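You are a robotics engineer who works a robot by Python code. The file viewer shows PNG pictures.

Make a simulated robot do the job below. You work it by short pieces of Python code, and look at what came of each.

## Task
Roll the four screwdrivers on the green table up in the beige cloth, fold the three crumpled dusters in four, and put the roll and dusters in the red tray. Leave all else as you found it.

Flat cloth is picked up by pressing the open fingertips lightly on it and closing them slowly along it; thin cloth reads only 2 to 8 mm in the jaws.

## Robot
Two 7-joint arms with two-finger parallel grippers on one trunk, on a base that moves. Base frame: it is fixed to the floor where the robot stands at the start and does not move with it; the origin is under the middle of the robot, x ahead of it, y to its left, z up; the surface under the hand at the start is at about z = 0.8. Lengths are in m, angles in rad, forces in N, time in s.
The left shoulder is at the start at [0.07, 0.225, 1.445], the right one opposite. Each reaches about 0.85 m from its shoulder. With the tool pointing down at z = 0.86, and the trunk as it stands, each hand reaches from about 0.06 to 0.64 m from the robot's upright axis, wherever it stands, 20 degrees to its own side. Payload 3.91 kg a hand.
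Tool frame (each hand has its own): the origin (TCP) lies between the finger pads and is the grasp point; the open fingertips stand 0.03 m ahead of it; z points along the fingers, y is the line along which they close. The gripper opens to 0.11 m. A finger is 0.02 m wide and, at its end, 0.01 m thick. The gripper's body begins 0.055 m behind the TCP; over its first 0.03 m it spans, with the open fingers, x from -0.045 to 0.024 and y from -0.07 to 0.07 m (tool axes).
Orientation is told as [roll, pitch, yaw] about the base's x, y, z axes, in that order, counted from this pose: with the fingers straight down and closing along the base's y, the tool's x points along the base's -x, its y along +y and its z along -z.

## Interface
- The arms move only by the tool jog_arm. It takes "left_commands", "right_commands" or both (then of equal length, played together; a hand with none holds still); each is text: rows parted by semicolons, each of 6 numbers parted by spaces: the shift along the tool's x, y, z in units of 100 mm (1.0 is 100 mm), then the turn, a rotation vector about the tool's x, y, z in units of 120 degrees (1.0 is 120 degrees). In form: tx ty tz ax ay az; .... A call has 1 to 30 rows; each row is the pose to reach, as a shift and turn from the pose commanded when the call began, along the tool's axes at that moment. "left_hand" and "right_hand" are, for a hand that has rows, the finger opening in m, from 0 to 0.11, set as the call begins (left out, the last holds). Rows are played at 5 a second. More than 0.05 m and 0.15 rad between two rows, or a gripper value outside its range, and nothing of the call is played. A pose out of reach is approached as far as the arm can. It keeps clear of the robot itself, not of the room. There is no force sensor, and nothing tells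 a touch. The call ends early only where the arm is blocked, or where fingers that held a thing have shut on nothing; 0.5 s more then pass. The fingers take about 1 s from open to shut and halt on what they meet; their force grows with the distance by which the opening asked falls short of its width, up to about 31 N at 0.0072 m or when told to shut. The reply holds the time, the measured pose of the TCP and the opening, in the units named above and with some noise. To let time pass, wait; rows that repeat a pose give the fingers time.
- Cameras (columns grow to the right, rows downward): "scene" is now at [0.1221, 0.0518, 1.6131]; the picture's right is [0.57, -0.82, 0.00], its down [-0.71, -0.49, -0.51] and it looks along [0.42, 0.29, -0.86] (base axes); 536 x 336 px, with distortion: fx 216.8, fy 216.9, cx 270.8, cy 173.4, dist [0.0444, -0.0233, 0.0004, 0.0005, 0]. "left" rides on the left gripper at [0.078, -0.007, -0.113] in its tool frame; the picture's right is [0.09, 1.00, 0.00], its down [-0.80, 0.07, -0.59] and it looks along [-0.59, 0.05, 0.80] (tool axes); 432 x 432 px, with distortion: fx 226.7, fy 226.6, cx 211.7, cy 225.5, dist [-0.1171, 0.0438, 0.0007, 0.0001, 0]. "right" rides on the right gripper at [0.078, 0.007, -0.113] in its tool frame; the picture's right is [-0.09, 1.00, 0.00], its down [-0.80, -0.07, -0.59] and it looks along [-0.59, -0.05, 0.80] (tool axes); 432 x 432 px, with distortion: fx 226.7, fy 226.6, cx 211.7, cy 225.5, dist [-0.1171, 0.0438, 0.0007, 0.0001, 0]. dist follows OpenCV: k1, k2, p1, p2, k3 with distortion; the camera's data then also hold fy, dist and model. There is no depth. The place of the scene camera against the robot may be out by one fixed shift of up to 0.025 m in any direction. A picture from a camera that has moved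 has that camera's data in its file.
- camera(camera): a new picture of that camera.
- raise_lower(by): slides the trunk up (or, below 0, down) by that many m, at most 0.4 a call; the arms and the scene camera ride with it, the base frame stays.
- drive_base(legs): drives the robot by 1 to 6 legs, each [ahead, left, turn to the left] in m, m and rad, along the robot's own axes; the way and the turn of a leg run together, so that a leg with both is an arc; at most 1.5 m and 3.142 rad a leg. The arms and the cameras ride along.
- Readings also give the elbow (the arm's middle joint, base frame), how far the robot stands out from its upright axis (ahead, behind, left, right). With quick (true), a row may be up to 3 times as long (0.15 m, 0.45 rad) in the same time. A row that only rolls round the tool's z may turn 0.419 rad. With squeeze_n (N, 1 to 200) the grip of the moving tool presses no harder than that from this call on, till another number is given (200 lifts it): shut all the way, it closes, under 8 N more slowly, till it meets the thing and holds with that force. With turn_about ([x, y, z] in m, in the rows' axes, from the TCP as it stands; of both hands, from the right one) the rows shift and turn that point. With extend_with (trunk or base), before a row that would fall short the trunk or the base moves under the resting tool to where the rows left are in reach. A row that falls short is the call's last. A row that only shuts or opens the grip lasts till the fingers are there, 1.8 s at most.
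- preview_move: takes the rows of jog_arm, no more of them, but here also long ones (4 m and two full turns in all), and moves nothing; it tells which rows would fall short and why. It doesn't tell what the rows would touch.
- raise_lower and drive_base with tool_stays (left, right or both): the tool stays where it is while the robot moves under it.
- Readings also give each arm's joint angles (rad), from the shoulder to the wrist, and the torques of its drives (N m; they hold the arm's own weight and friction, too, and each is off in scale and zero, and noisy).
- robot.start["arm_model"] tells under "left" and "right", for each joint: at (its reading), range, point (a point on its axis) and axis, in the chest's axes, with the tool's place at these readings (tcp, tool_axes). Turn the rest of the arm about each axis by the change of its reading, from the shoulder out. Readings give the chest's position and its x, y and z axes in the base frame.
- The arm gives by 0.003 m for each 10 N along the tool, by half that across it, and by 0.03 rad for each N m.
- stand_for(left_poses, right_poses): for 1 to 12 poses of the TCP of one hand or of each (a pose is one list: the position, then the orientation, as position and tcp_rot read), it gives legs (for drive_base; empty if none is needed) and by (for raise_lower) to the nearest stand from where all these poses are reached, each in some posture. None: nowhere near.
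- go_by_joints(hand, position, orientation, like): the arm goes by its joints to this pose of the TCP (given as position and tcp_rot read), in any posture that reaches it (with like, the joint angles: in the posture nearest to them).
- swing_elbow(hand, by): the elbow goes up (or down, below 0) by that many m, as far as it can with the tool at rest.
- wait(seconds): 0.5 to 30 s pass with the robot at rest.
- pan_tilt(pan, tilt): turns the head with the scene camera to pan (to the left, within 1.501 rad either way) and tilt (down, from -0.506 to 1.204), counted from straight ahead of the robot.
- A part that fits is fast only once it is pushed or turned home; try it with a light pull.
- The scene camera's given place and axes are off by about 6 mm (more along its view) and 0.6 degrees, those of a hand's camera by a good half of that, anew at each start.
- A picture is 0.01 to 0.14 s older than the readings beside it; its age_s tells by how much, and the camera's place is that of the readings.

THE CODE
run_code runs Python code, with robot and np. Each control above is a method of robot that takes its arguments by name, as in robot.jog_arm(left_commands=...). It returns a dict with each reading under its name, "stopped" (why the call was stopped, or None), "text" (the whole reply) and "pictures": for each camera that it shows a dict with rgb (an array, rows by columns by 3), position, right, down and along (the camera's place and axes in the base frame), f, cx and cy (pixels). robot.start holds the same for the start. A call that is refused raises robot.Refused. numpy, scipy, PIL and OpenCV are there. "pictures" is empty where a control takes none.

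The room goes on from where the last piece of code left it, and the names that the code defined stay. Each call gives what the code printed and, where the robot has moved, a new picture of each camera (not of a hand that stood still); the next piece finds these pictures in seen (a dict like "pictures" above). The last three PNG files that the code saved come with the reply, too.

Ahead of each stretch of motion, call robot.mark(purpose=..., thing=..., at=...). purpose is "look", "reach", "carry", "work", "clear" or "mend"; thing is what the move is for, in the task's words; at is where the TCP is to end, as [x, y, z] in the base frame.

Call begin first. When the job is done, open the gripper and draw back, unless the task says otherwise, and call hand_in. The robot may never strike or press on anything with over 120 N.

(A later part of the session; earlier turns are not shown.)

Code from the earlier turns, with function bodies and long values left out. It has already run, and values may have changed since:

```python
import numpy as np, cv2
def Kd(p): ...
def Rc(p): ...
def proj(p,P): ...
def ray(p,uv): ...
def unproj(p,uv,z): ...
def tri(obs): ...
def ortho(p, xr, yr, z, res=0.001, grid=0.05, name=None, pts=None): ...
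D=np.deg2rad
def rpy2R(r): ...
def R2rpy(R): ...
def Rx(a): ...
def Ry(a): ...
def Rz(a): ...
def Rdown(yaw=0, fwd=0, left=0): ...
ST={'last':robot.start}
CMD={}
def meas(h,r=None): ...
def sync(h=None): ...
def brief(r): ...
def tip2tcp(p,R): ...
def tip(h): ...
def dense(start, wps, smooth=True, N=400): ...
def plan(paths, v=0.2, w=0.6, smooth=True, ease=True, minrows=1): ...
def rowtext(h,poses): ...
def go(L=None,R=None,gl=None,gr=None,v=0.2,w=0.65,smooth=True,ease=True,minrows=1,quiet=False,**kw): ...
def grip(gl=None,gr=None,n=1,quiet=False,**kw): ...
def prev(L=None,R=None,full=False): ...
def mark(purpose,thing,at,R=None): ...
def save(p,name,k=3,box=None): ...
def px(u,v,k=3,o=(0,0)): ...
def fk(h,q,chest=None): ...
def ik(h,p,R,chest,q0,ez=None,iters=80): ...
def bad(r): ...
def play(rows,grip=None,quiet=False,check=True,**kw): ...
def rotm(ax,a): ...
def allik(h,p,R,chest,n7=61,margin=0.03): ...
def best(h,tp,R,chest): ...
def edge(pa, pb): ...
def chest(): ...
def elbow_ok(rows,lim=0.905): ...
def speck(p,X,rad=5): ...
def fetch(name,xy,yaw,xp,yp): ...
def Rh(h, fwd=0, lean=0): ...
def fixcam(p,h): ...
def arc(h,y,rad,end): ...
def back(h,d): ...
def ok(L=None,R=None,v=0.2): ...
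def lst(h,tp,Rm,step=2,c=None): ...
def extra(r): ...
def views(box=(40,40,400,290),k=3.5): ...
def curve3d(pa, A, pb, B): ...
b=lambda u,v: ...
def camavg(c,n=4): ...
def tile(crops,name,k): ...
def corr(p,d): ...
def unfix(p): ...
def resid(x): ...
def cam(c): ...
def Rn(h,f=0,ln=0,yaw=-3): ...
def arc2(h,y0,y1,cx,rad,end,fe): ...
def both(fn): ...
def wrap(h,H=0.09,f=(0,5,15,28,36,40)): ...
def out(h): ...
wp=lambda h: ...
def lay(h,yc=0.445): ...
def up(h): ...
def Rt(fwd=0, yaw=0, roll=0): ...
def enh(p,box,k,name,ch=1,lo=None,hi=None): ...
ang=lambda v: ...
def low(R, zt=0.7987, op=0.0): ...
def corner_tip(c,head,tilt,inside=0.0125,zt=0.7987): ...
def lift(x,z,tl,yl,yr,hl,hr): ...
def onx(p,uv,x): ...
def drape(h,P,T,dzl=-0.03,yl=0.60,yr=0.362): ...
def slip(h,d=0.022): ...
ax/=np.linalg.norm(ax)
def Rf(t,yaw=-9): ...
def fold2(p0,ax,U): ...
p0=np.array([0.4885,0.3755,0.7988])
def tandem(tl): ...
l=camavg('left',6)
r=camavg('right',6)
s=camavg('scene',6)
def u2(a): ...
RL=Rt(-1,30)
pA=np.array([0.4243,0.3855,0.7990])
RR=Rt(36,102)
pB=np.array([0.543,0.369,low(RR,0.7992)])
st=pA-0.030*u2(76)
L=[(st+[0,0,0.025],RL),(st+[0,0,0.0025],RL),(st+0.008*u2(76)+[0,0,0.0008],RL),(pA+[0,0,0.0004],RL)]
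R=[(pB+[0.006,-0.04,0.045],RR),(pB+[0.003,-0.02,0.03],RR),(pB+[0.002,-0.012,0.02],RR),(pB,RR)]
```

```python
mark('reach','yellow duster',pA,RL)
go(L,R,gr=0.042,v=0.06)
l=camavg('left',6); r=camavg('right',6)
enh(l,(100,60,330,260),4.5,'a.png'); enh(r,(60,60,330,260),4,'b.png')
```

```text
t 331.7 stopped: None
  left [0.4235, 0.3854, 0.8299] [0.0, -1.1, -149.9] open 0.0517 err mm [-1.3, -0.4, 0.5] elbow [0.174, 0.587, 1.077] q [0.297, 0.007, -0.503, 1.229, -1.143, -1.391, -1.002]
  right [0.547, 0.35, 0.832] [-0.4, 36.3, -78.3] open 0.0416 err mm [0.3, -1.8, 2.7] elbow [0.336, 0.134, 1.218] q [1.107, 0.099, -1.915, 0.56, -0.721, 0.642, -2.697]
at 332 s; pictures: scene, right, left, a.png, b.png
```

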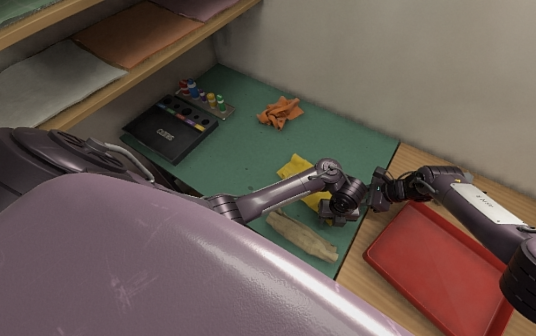

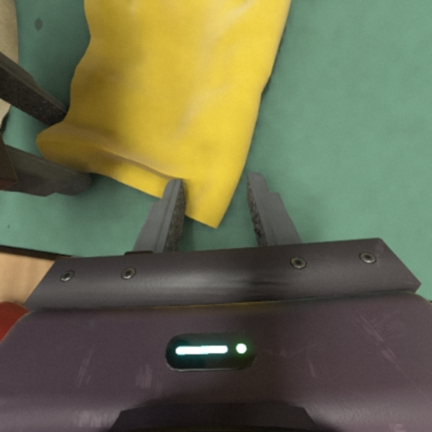

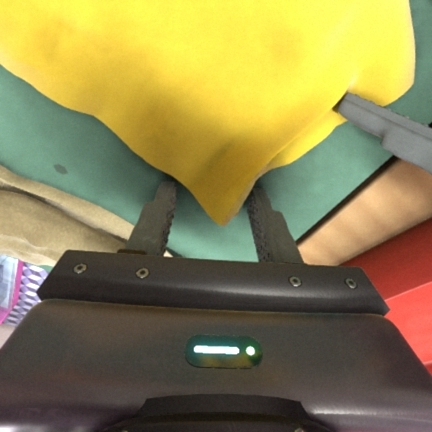

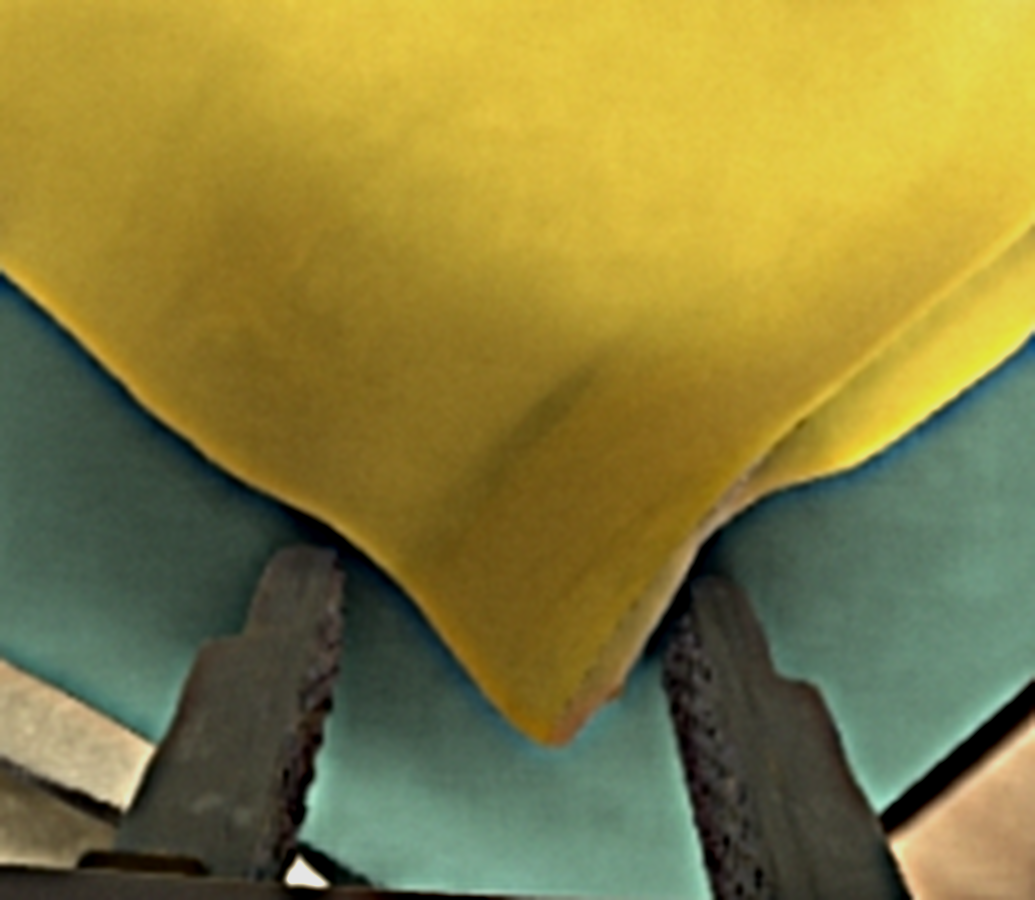

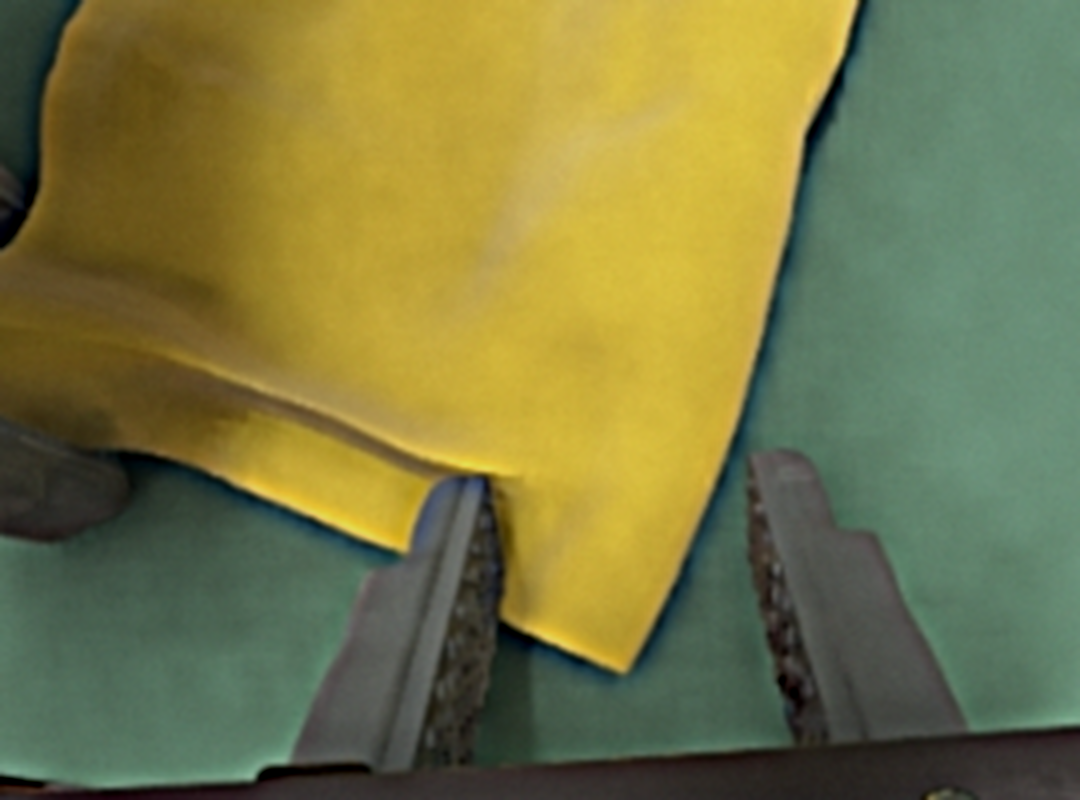

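```python
mark('work','yellow duster',tip('right'),CMD['right'][1])
r=grip(None,0.0,squeeze_n=12)
r=camavg('right',4); enh(r,(60,60,330,260),4,'b.png')
pp=tip('left').copy()
L=[(pp+[-0.002,-0.003,0.03],RL),(pp+[0,0.02,0.065],Rt(2,25)),((0.46,0.53,0.885),Rt(4,-5,0)),((0.48,0.615,0.865),Rt(5,-30,0))]
print(ok(L))
mark('mend','yellow duster',L[-1][0],L[-1][1])
go(L,gl=0.04,v=0.2,w=0.7)
l=camavg('left',6); l1=l; enh(l,(100,40,360,260),4,'a.png'); ortho(l,(0.42,0.64),(0.46,0.70),0.804,0.00025,0.01,'c.png')
```

```text
t 334.4 stopped: None
  left [0.4238, 0.3863, 0.8298] [0.0, -1.0, -149.9] open 0.0517 err mm [-1.0, 0.5, 0.4] elbow [0.175, 0.588, 1.077] q [0.298, 0.009, -0.504, 1.227, -1.14, -1.389, -1.002]
  right [0.5452, 0.3519, 0.8321] [-0.1, 36.4, -78.1] open 0.0025 err mm [-1.5, 0.1, 2.8] elbow [0.336, 0.131, 1.218] q [1.105, 0.11, -1.906, 0.581, -0.719, 0.627, -2.698]
OK
t 339.4 stopped: None
  left [0.4775, 0.6168, 0.8936] [0.2, 5.1, 150.2] open 0.0398 err mm [-0.2, 0.5, -1.3] elbow [0.281, 0.802, 1.306] q [1.36, 0.82, -1.955, 1.566, -0.941, -0.157, -1.372]
  right [0.5457, 0.3523, 0.8321] [-0.5, 36.1, -78.2] open 0.0028 err mm [-1.0, 0.5, 2.8] elbow [0.336, 0.133, 1.219] q [1.107, 0.105, -1.913, 0.571, -0.723, 0.634, -2.698]
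at 339 s; pictures: scene, right, left, b.png, a.png, c.png
```

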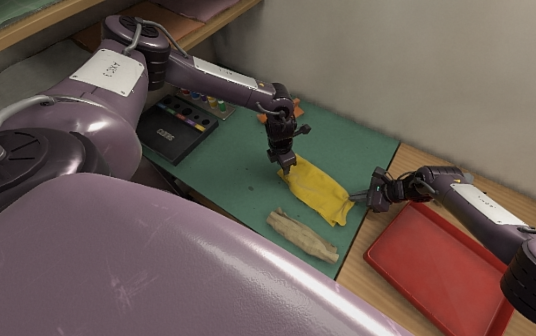

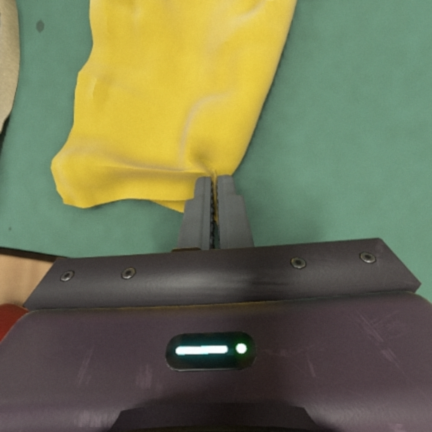

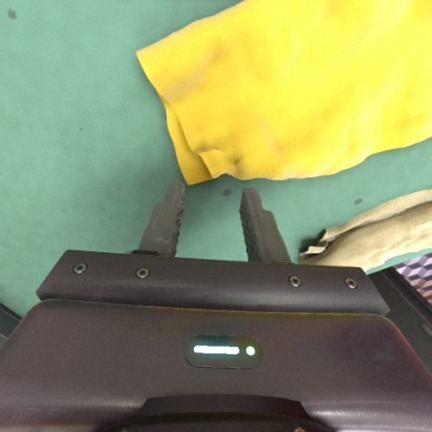

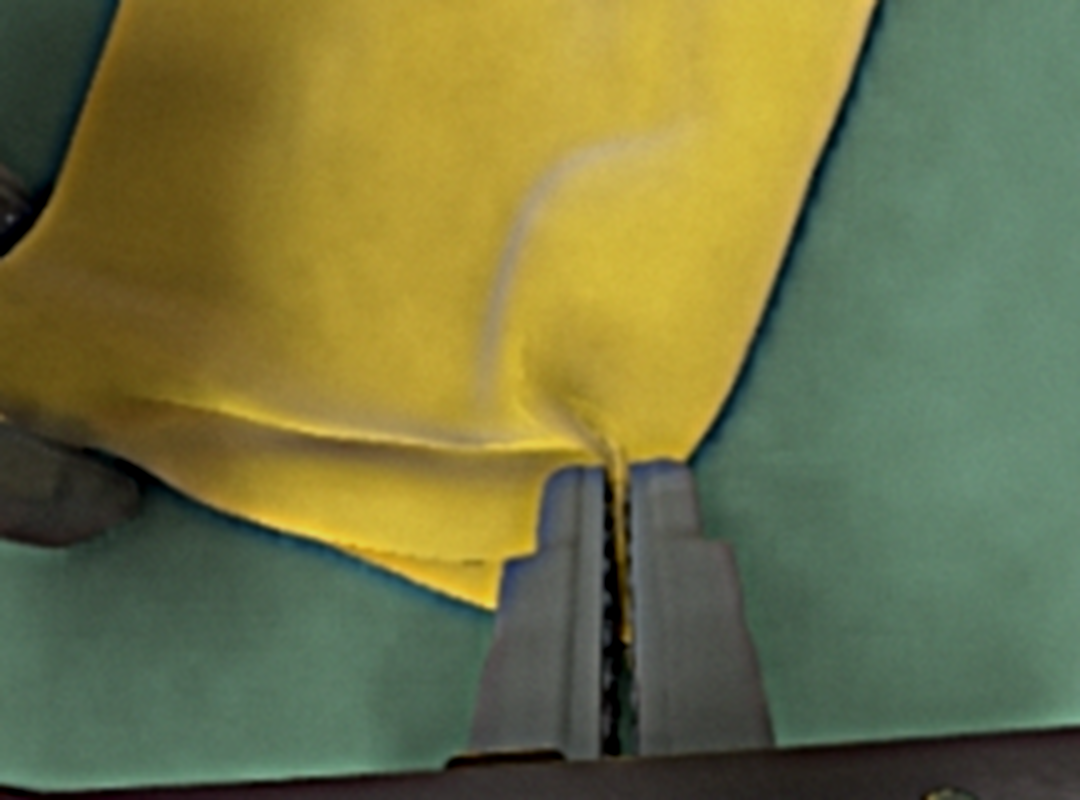

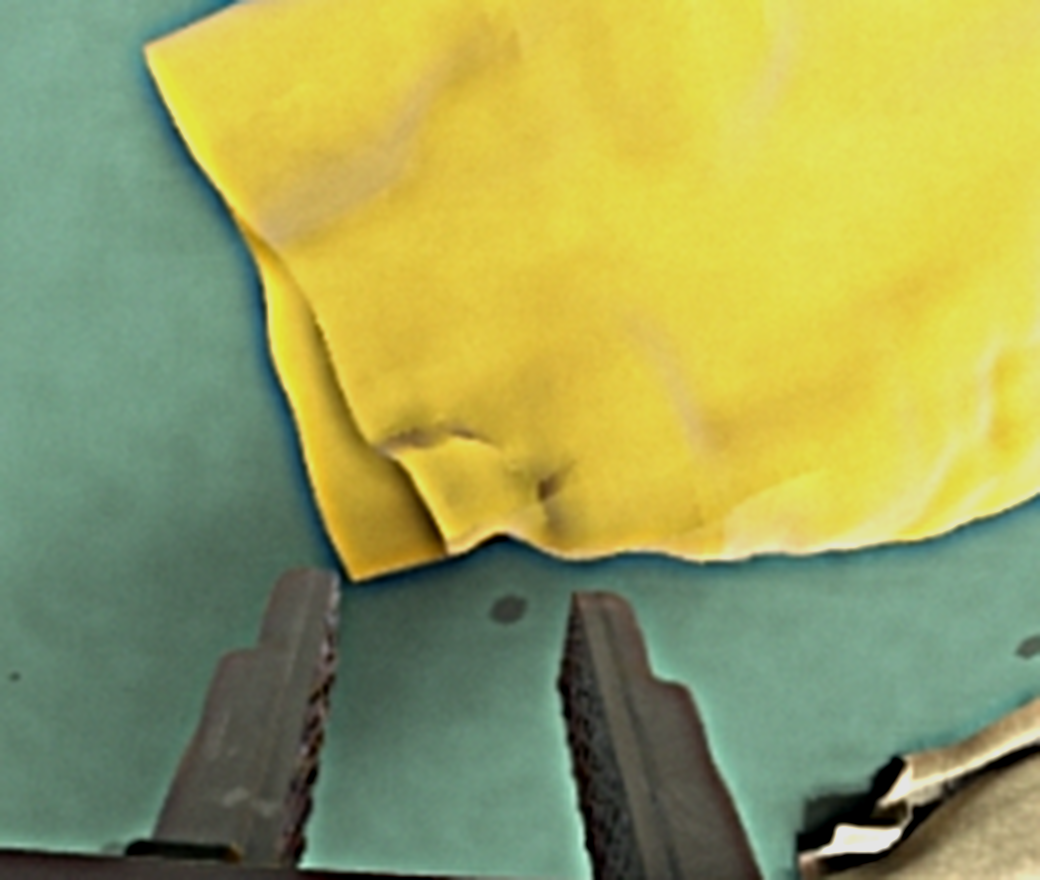

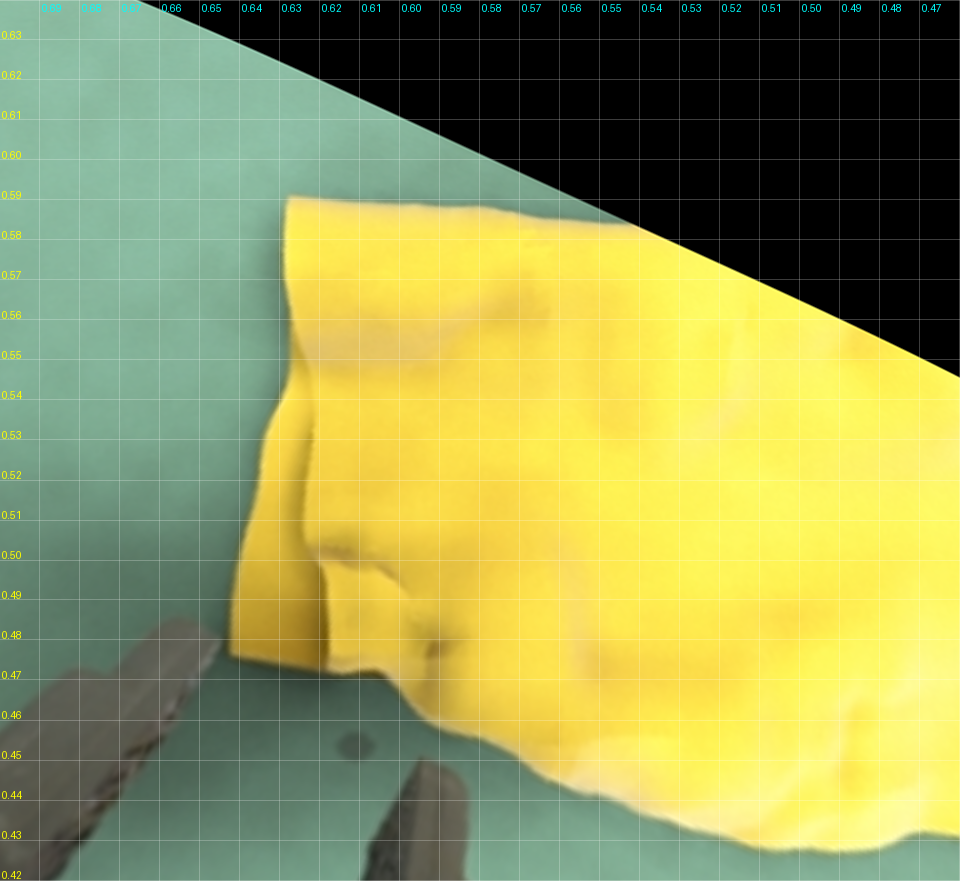

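```python
Rg=Rz(-6)@Rx(1.5)@Rt(0,0); p=np.array([0.4845,0.6115,0.8040])
L=[(p+[0,0.001,0.025],Rg),(p,Rg)]
print(ok(L))
mark('mend','yellow duster',p,Rg)
go(L,gl=0.031,v=0.08)
l=camavg('left',4); enh(l,(130,100,300,250),6,'a.png')
r=grip(0.0,None,squeeze_n=12)
l=camavg('left',4); enh(l,(130,100,300,250),6,'b.png')
```

```text
OK
t 341.2 stopped: None
  left [0.4846, 0.6105, 0.834] [-1.4, 0.2, 174.0] open 0.0308 err mm [0.2, -0.2, 0.0] elbow [0.303, 0.7579, 1.263] q [1.204, 0.635, -1.901, 1.286, -0.974, -0.159, -1.016]
  right [0.5457, 0.3523, 0.8321] [-0.4, 36.2, -78.1] open 0.0028 err mm [-1.0, 0.5, 2.8] elbow [0.336, 0.133, 1.218] q [1.105, 0.105, -1.913, 0.571, -0.721, 0.634, -2.698]
t 343.6 stopped: None
  left [0.4847, 0.6105, 0.8338] [-1.3, 0.3, 174.0] open 0.0021 err mm [0.3, -0.2, -0.2] elbow [0.303, 0.759, 1.263] q [1.204, 0.639, -1.899, 1.288, -0.97, -0.161, -1.019]
  right [0.5457, 0.3523, 0.8321] [-0.4, 36.2, -78.2] open 0.0028 err mm [-1.0, 0.5, 2.8] elbow [0.336, 0.133, 1.218] q [1.105, 0.105, -1.913, 0.571, -0.723, 0.634, -2.698]
at 344 s; pictures: scene, left, a.png, b.png
```

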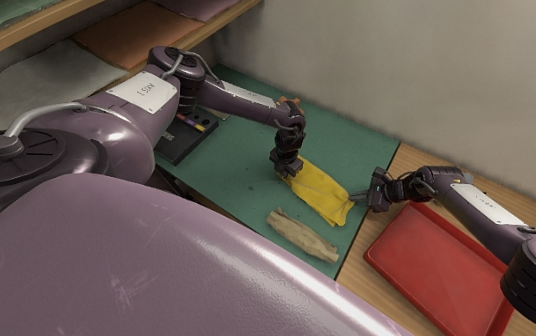

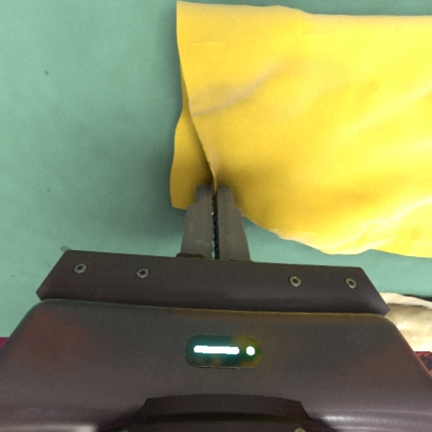

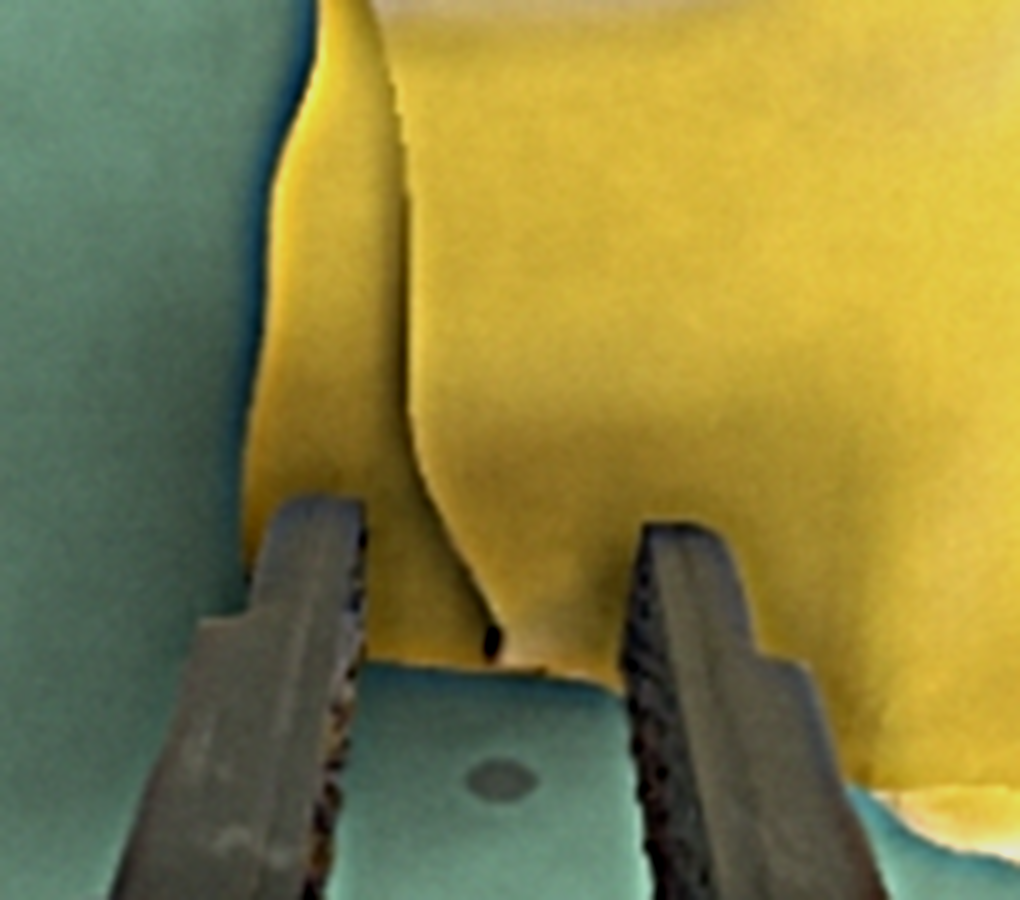

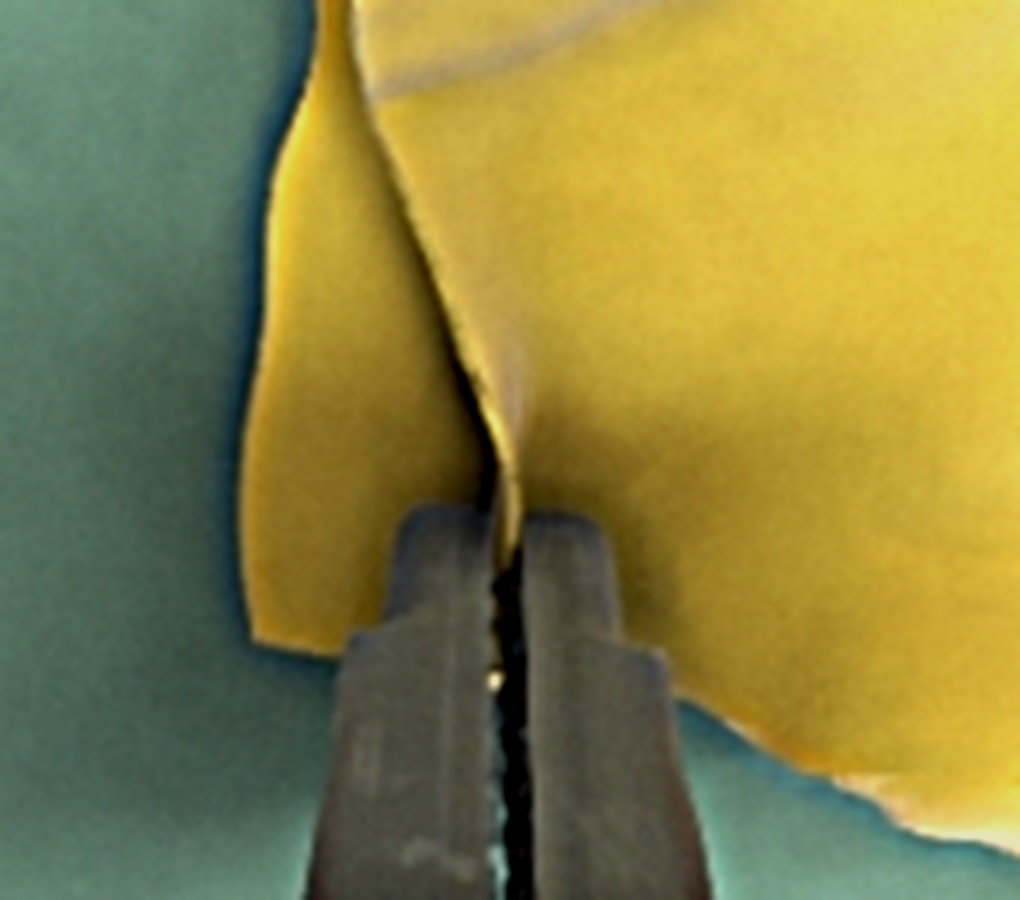

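```python
L=[((0.486,0.620,0.818),Rz(-6)@Rx(-8)@Rt(0,0)),((0.488,0.636,0.816),Rz(-6)@Rx(-22)@Rt(0,0))]
mark('mend','yellow duster',L[-1][0],L[-1][1])
go(L,v=0.05,w=0.5)
l=camavg('left',4); r=camavg('right',4); s=camavg('scene',6)
enh(l,(100,20,360,260),4,'a.png'); ortho(r,(0.38,0.60),(0.30,0.50),0.802,0.00025,0.01,'b.png'); ortho(s,(0.36,0.68),(0.30,0.72),0.802,0.0004,0.02,'c.png')
```

```text
t 345.2 stopped: None
  left [0.4898, 0.6473, 0.843] [22.0, 0.3, 173.9] open 0.0021 err mm [0.6, 0.1, -0.8] elbow [0.269, 0.799, 1.263] q [1.145, 0.81, -1.822, 1.162, -0.833, 0.311, -1.292]
  right [0.5458, 0.3524, 0.8321] [-0.5, 36.1, -78.2] open 0.0028 err mm [-0.9, 0.6, 2.8] elbow [0.336, 0.132, 1.219] q [1.107, 0.105, -1.913, 0.572, -0.723, 0.634, -2.698]
at 345 s; pictures: scene, left, a.png, b.png, c.png
```

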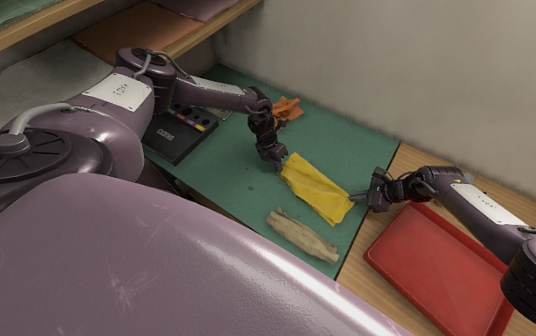

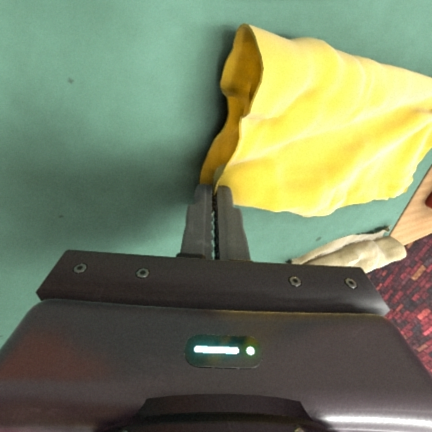

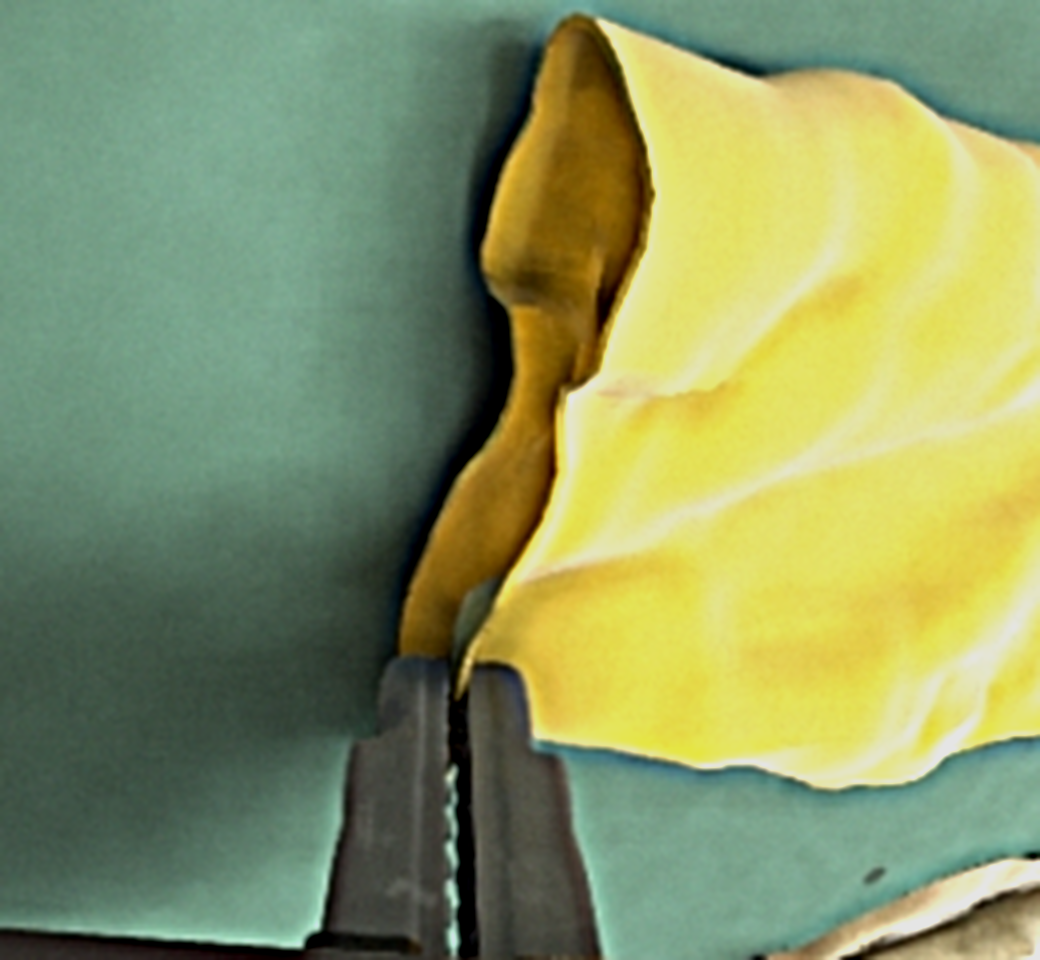

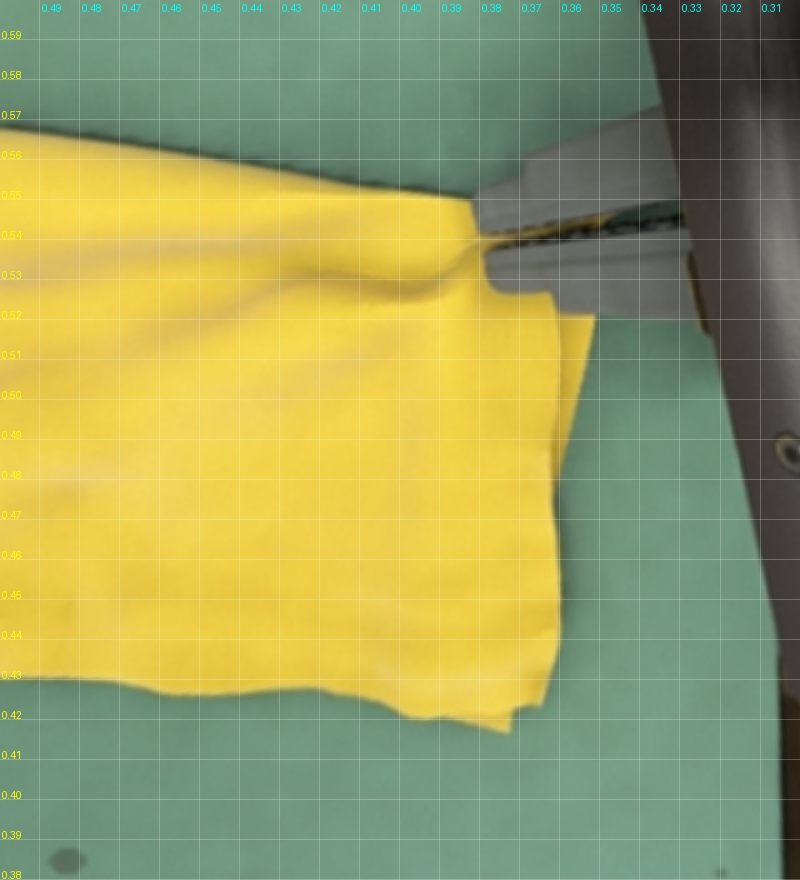

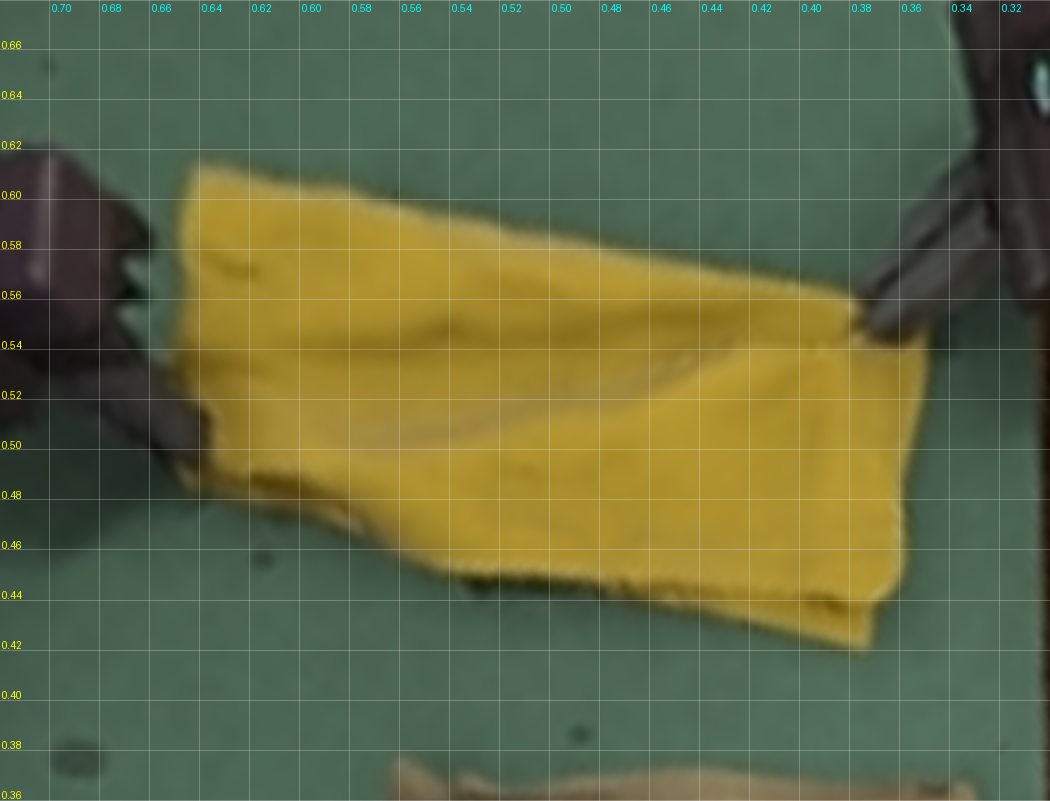

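```python
pp=tip('left').copy(); Rc=CMD['left'][1]
RL=Rt(-1,30); pA=np.array([0.4295,0.379,0.7985])
L=[(pp+[0,0.016,0.004],Rc),(pp+[0,0.018,0.04],Rz(-6)@Rx(-15)@Rt(0,0)),((0.455,0.52,0.885),Rt(2,12)),(pA+[-0.003,0.008,0.05],RL),(pA+[0,0,0.018],RL)]
print(ok(L))
mark('clear','yellow duster',L[1][0],L[1][1])
grip(0.018,None,quiet=True)
go(L[:2],v=0.1,quiet=True)
mark('reach','yellow duster',pA,RL)
go(L[2:],gl=0.06,v=0.2,w=0.7)
l=camavg('left',6); r=camavg('right',6); s=camavg('scene',6)
enh(l,(100,60,330,260),4.5,'a.png'); ortho(l,(0.38,0.60),(0.30,0.50),0.802,0.00025,0.01,'b.png'); ortho(s,(0.36,0.68),(0.30,0.72),0.802,0.0004,0.02,'c.png')
```

```text
OK
t 350.2 stopped: None
  left [0.4311, 0.3803, 0.8469] [0.2, -0.8, -150.2] open 0.0603 err mm [1.1, 1.0, 0.4] elbow [0.336, 0.63, 1.223] q [1.11, 0.183, -1.766, 1.25, -1.154, -0.33, -0.014]
  right [0.5457, 0.3522, 0.8321] [-0.4, 36.3, -78.1] open 0.0028 err mm [-1.0, 0.4, 2.8] elbow [0.336, 0.133, 1.218] q [1.105, 0.105, -1.911, 0.572, -0.721, 0.634, -2.698]
Traceback (most recent call last):
  File "code148", line 10, in <module>
    l=camavg('left',6); r=camavg('right',6); s=camavg('scene',6)
  File "code54", line 5, in camavg
    ps=[cam(c) for _ in range(n)]; p=dict(ps[0]); p['rgb']=np.mean([q['rgb'].astype(float) for q in ps],0).round().astype(np.uint8); return p
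        ~~~^^^
  File "code60", line 43, in cam
    p=_cam(c); return corr(p,DC[c]) if c in DC else p
                      ~~~~^^^^^^^^^
  File "code60", line 4, in corr
    p=dict(p); C=Rc(p); p['position']=np.array(p['position'])+C.T@d[:3]
                 ~~^^^
TypeError: 'numpy.ndarray' object is not callable
at 350 s; pictures: scene, left
```

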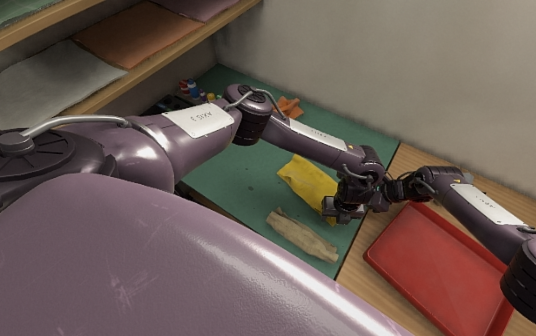

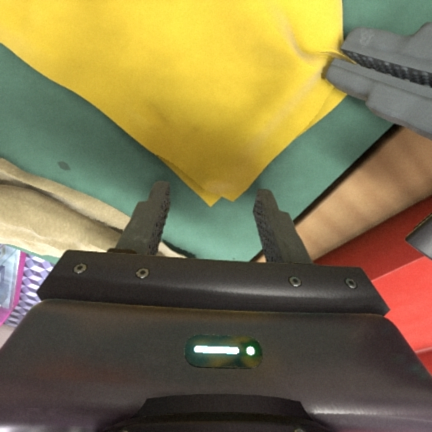

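```python
def Rc(p): return np.array([p['right'],p['down'],p['along']],float)
import types,builtins
used={}
def names(co):
    s=set(co.co_names)
    for c in co.co_consts:
        if isinstance(c,types.CodeType): s|=names(c)
    return s
g=globals()
for n_,f_ in list(g.items()):
    if isinstance(f_,types.FunctionType) and f_.__globals__ is g:
        for m_ in names(f_.__code__):
            if m_ in g: used.setdefault(m_,[]).append(n_)
print({k:type(g[k]).__name__ for k in sorted(used) if not isinstance(g[k],(types.FunctionType,types.ModuleType))})
print(sorted(k for k in used if isinstance(g[k],types.FunctionType)))
```

```text
{'A': 'dict', 'AM': 'dict', 'B': 'dict', 'CMD': 'dict', 'D': 'ufunc', 'DC': 'dict', 'LIM': 'ndarray', 'PchipInterpolator': 'type', 'R0': 'ndarray', 'Rot': 'type', 'ST': 'dict', 'Slerp': 'type', 'T': 'list', 'TOOLCAM': 'dict', 'YE': 'dict', 'ax': 'ndarray', 'obs': 'list', 'p0': 'ndarray', 'robot': 'Robot', 'scr': 'dict', 'stat': 'list', 'tipobs': 'dict'}
['Kd', 'Rc', 'Rdown', 'Rf', 'Rh', 'Rn', 'Rt', 'Rx', 'Ry', 'Rz', '_allik', '_cam', 'allik', 'bad', 'brief', 'cam', 'chest', 'corr', 'dense', 'fk', 'go', 'grip', 'low', 'mark', 'meas', 'names', 'ortho', 'plan', 'play', 'proj', 'px', 'ray', 'rotm', 'rowtext', 'rpy2R', 'save', 'sync', 'tip', 'tip2tcp', 'tri']
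at 350 s; pictures: none, as the robot has not moved
```

```python
l=camavg('left',6); r=camavg('right',6); s=camavg('scene',6)
enh(l,(100,60,330,260),4.5,'a.png'); ortho(l,(0.38,0.60),(0.30,0.50),0.802,0.00025,0.01,'b.png'); ortho(s,(0.36,0.68),(0.30,0.72),0.802,0.0004,0.02,'c.png')
```

```text
at 350 s; pictures: a.png, b.png, c.png
```

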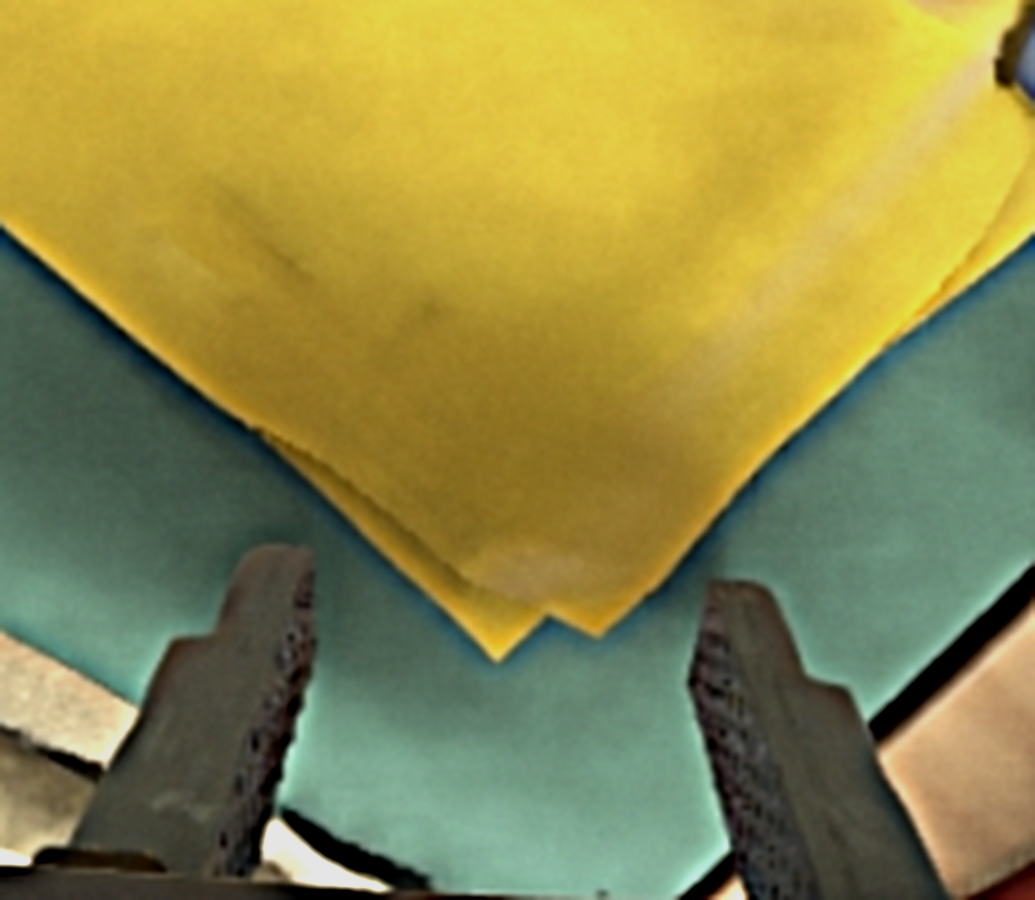

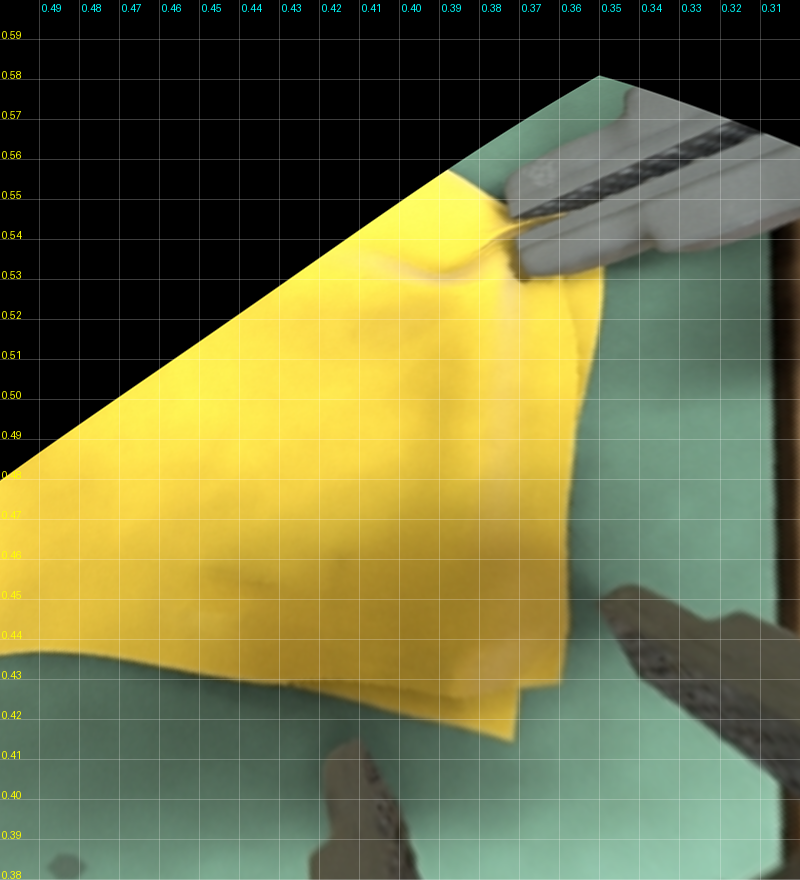

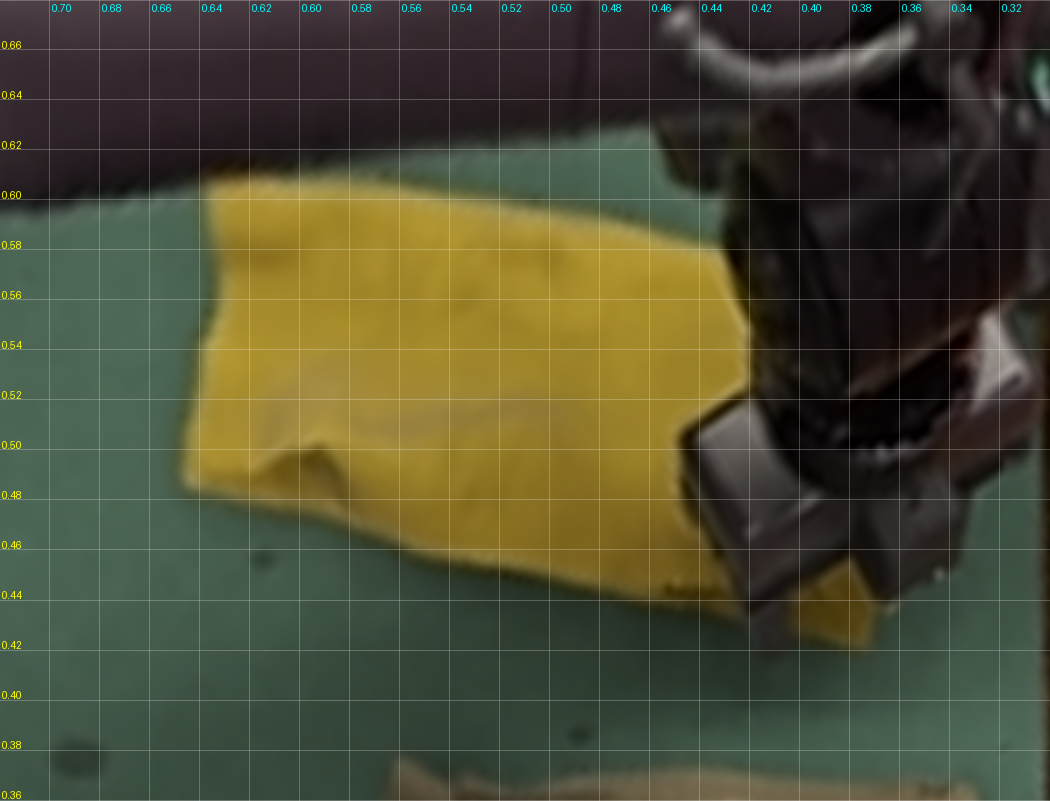

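```python
pA=np.array([0.4290,0.3775,0.7986])
mark('work','yellow duster',pA,RL)
go([(pA,RL)],v=0.05,quiet=True)
r=grip(0.0,None,n=2,squeeze_n=12)
l=camavg('left',4); enh(l,(100,60,330,260),4.5,'a.png'); r=camavg('right',4); enh(r,(0,60,270,260),4,'b.png')
```

```text
t 355.5 stopped: None
  left [0.4307, 0.3784, 0.8301] [0.1, -0.7, -150.0] open 0.0032 err mm [1.2, 0.6, 1.5] elbow [0.332, 0.623, 1.215] q [1.084, 0.157, -1.78, 1.19, -1.119, -0.33, -0.044]
  right [0.5457, 0.3522, 0.8321] [-0.4, 36.3, -78.1] open 0.003 err mm [-1.0, 0.4, 2.8] elbow [0.336, 0.133, 1.218] q [1.105, 0.103, -1.911, 0.571, -0.721, 0.634, -2.698]
at 356 s; pictures: scene, left, a.png, b.png
```

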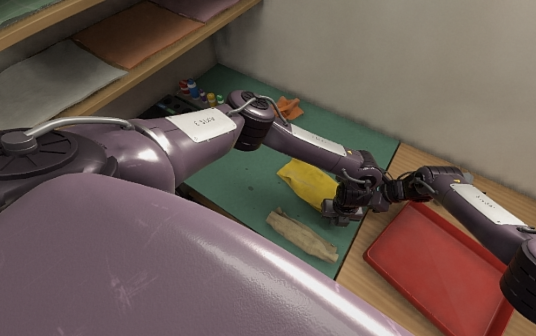

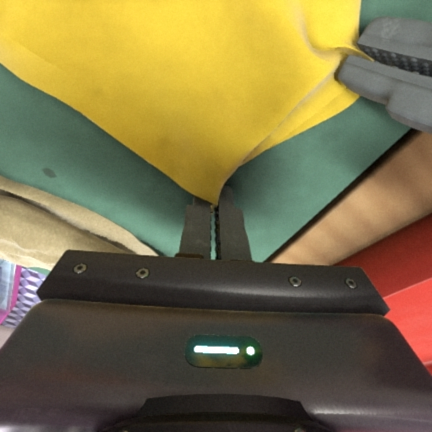

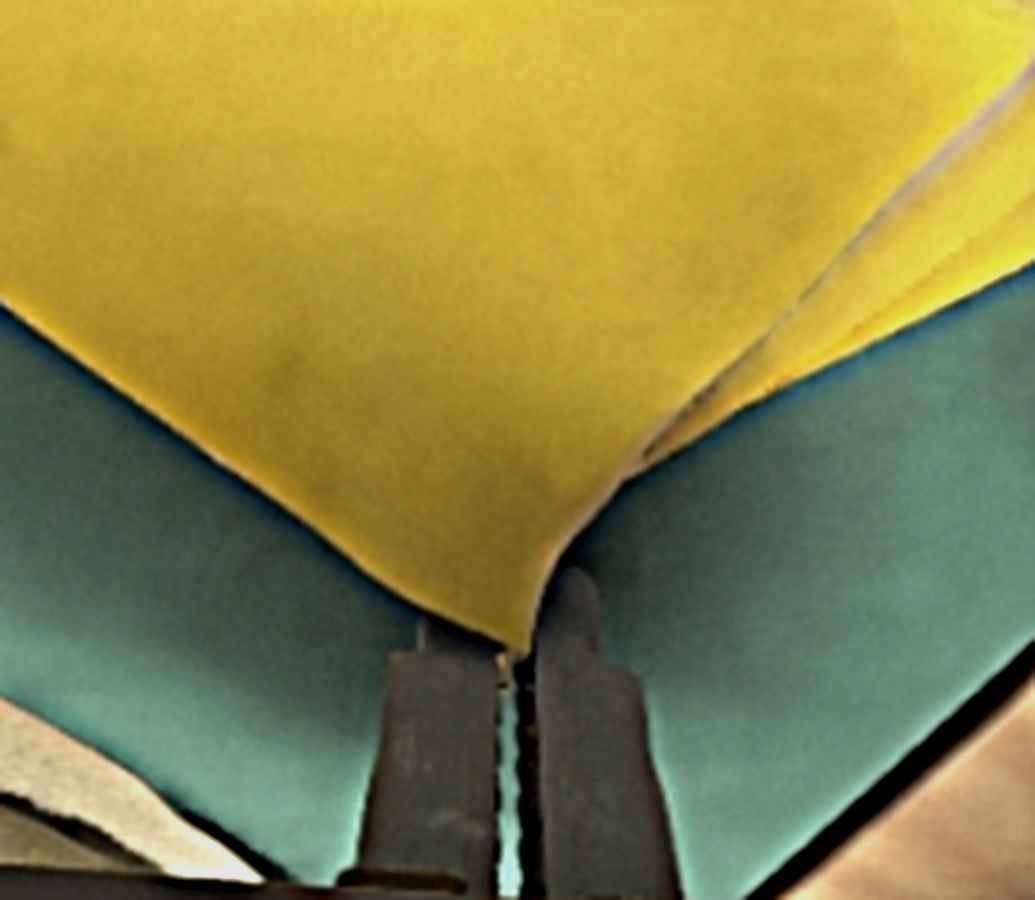

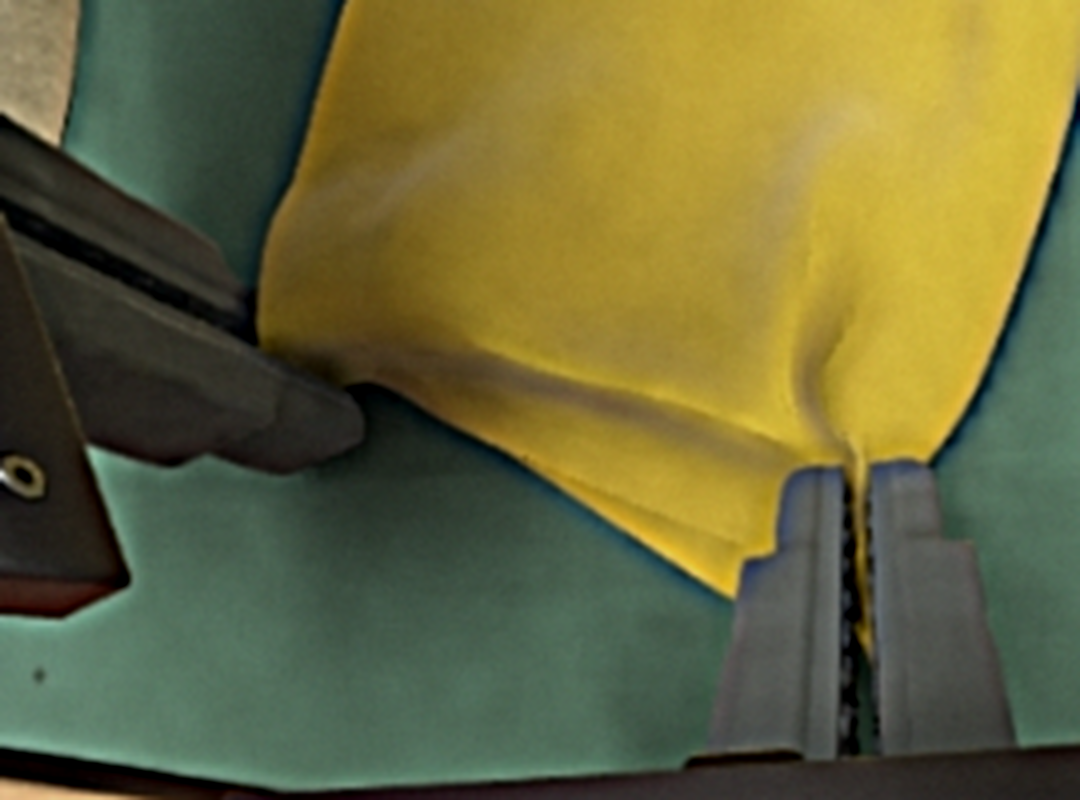

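```python
grip(0.0,0.0,squeeze_n=20,quiet=True)
L=[(tip('left')+[0.001,0.004,0.015],RL),(tip('left')+[0.004,0.016,0.045],Rt(3,26))]
R=[(tip('right')+[0.001,0.003,0.013],CMD['right'][1]),(tip('right')+[0.003,0.010,0.042],Rt(36,98))]
print(ok(L,R))
mark('work','yellow duster',L[-1][0],L[-1][1])
go(L,R,v=0.06)
l=camavg('left',4); enh(l,(60,20,400,260),3.2,'a.png'); r=camavg('right',4); enh(r,(0,40,300,260),3.6,'b.png'); s=camavg('scene',6); enh(s,(260,140,400,260),7,'c.png')
```

```text
OK
t 358.2 stopped: None
  left [0.4332, 0.3936, 0.8736] [0.2, 3.0, -154.1] open 0.003 err mm [1.6, 0.8, 0.0] elbow [0.34, 0.648, 1.238] q [1.162, 0.244, -1.763, 1.395, -1.204, -0.396, 0.005]
  right [0.5479, 0.3619, 0.8706] [-0.3, 36.2, -82.4] open 0.0028 err mm [-0.6, 0.4, -0.7] elbow [0.34, 0.088, 1.239] q [1.171, 0.255, -1.826, 0.876, -0.721, 0.463, -2.559]
at 358 s; pictures: scene, right, left, a.png, b.png, c.png
```

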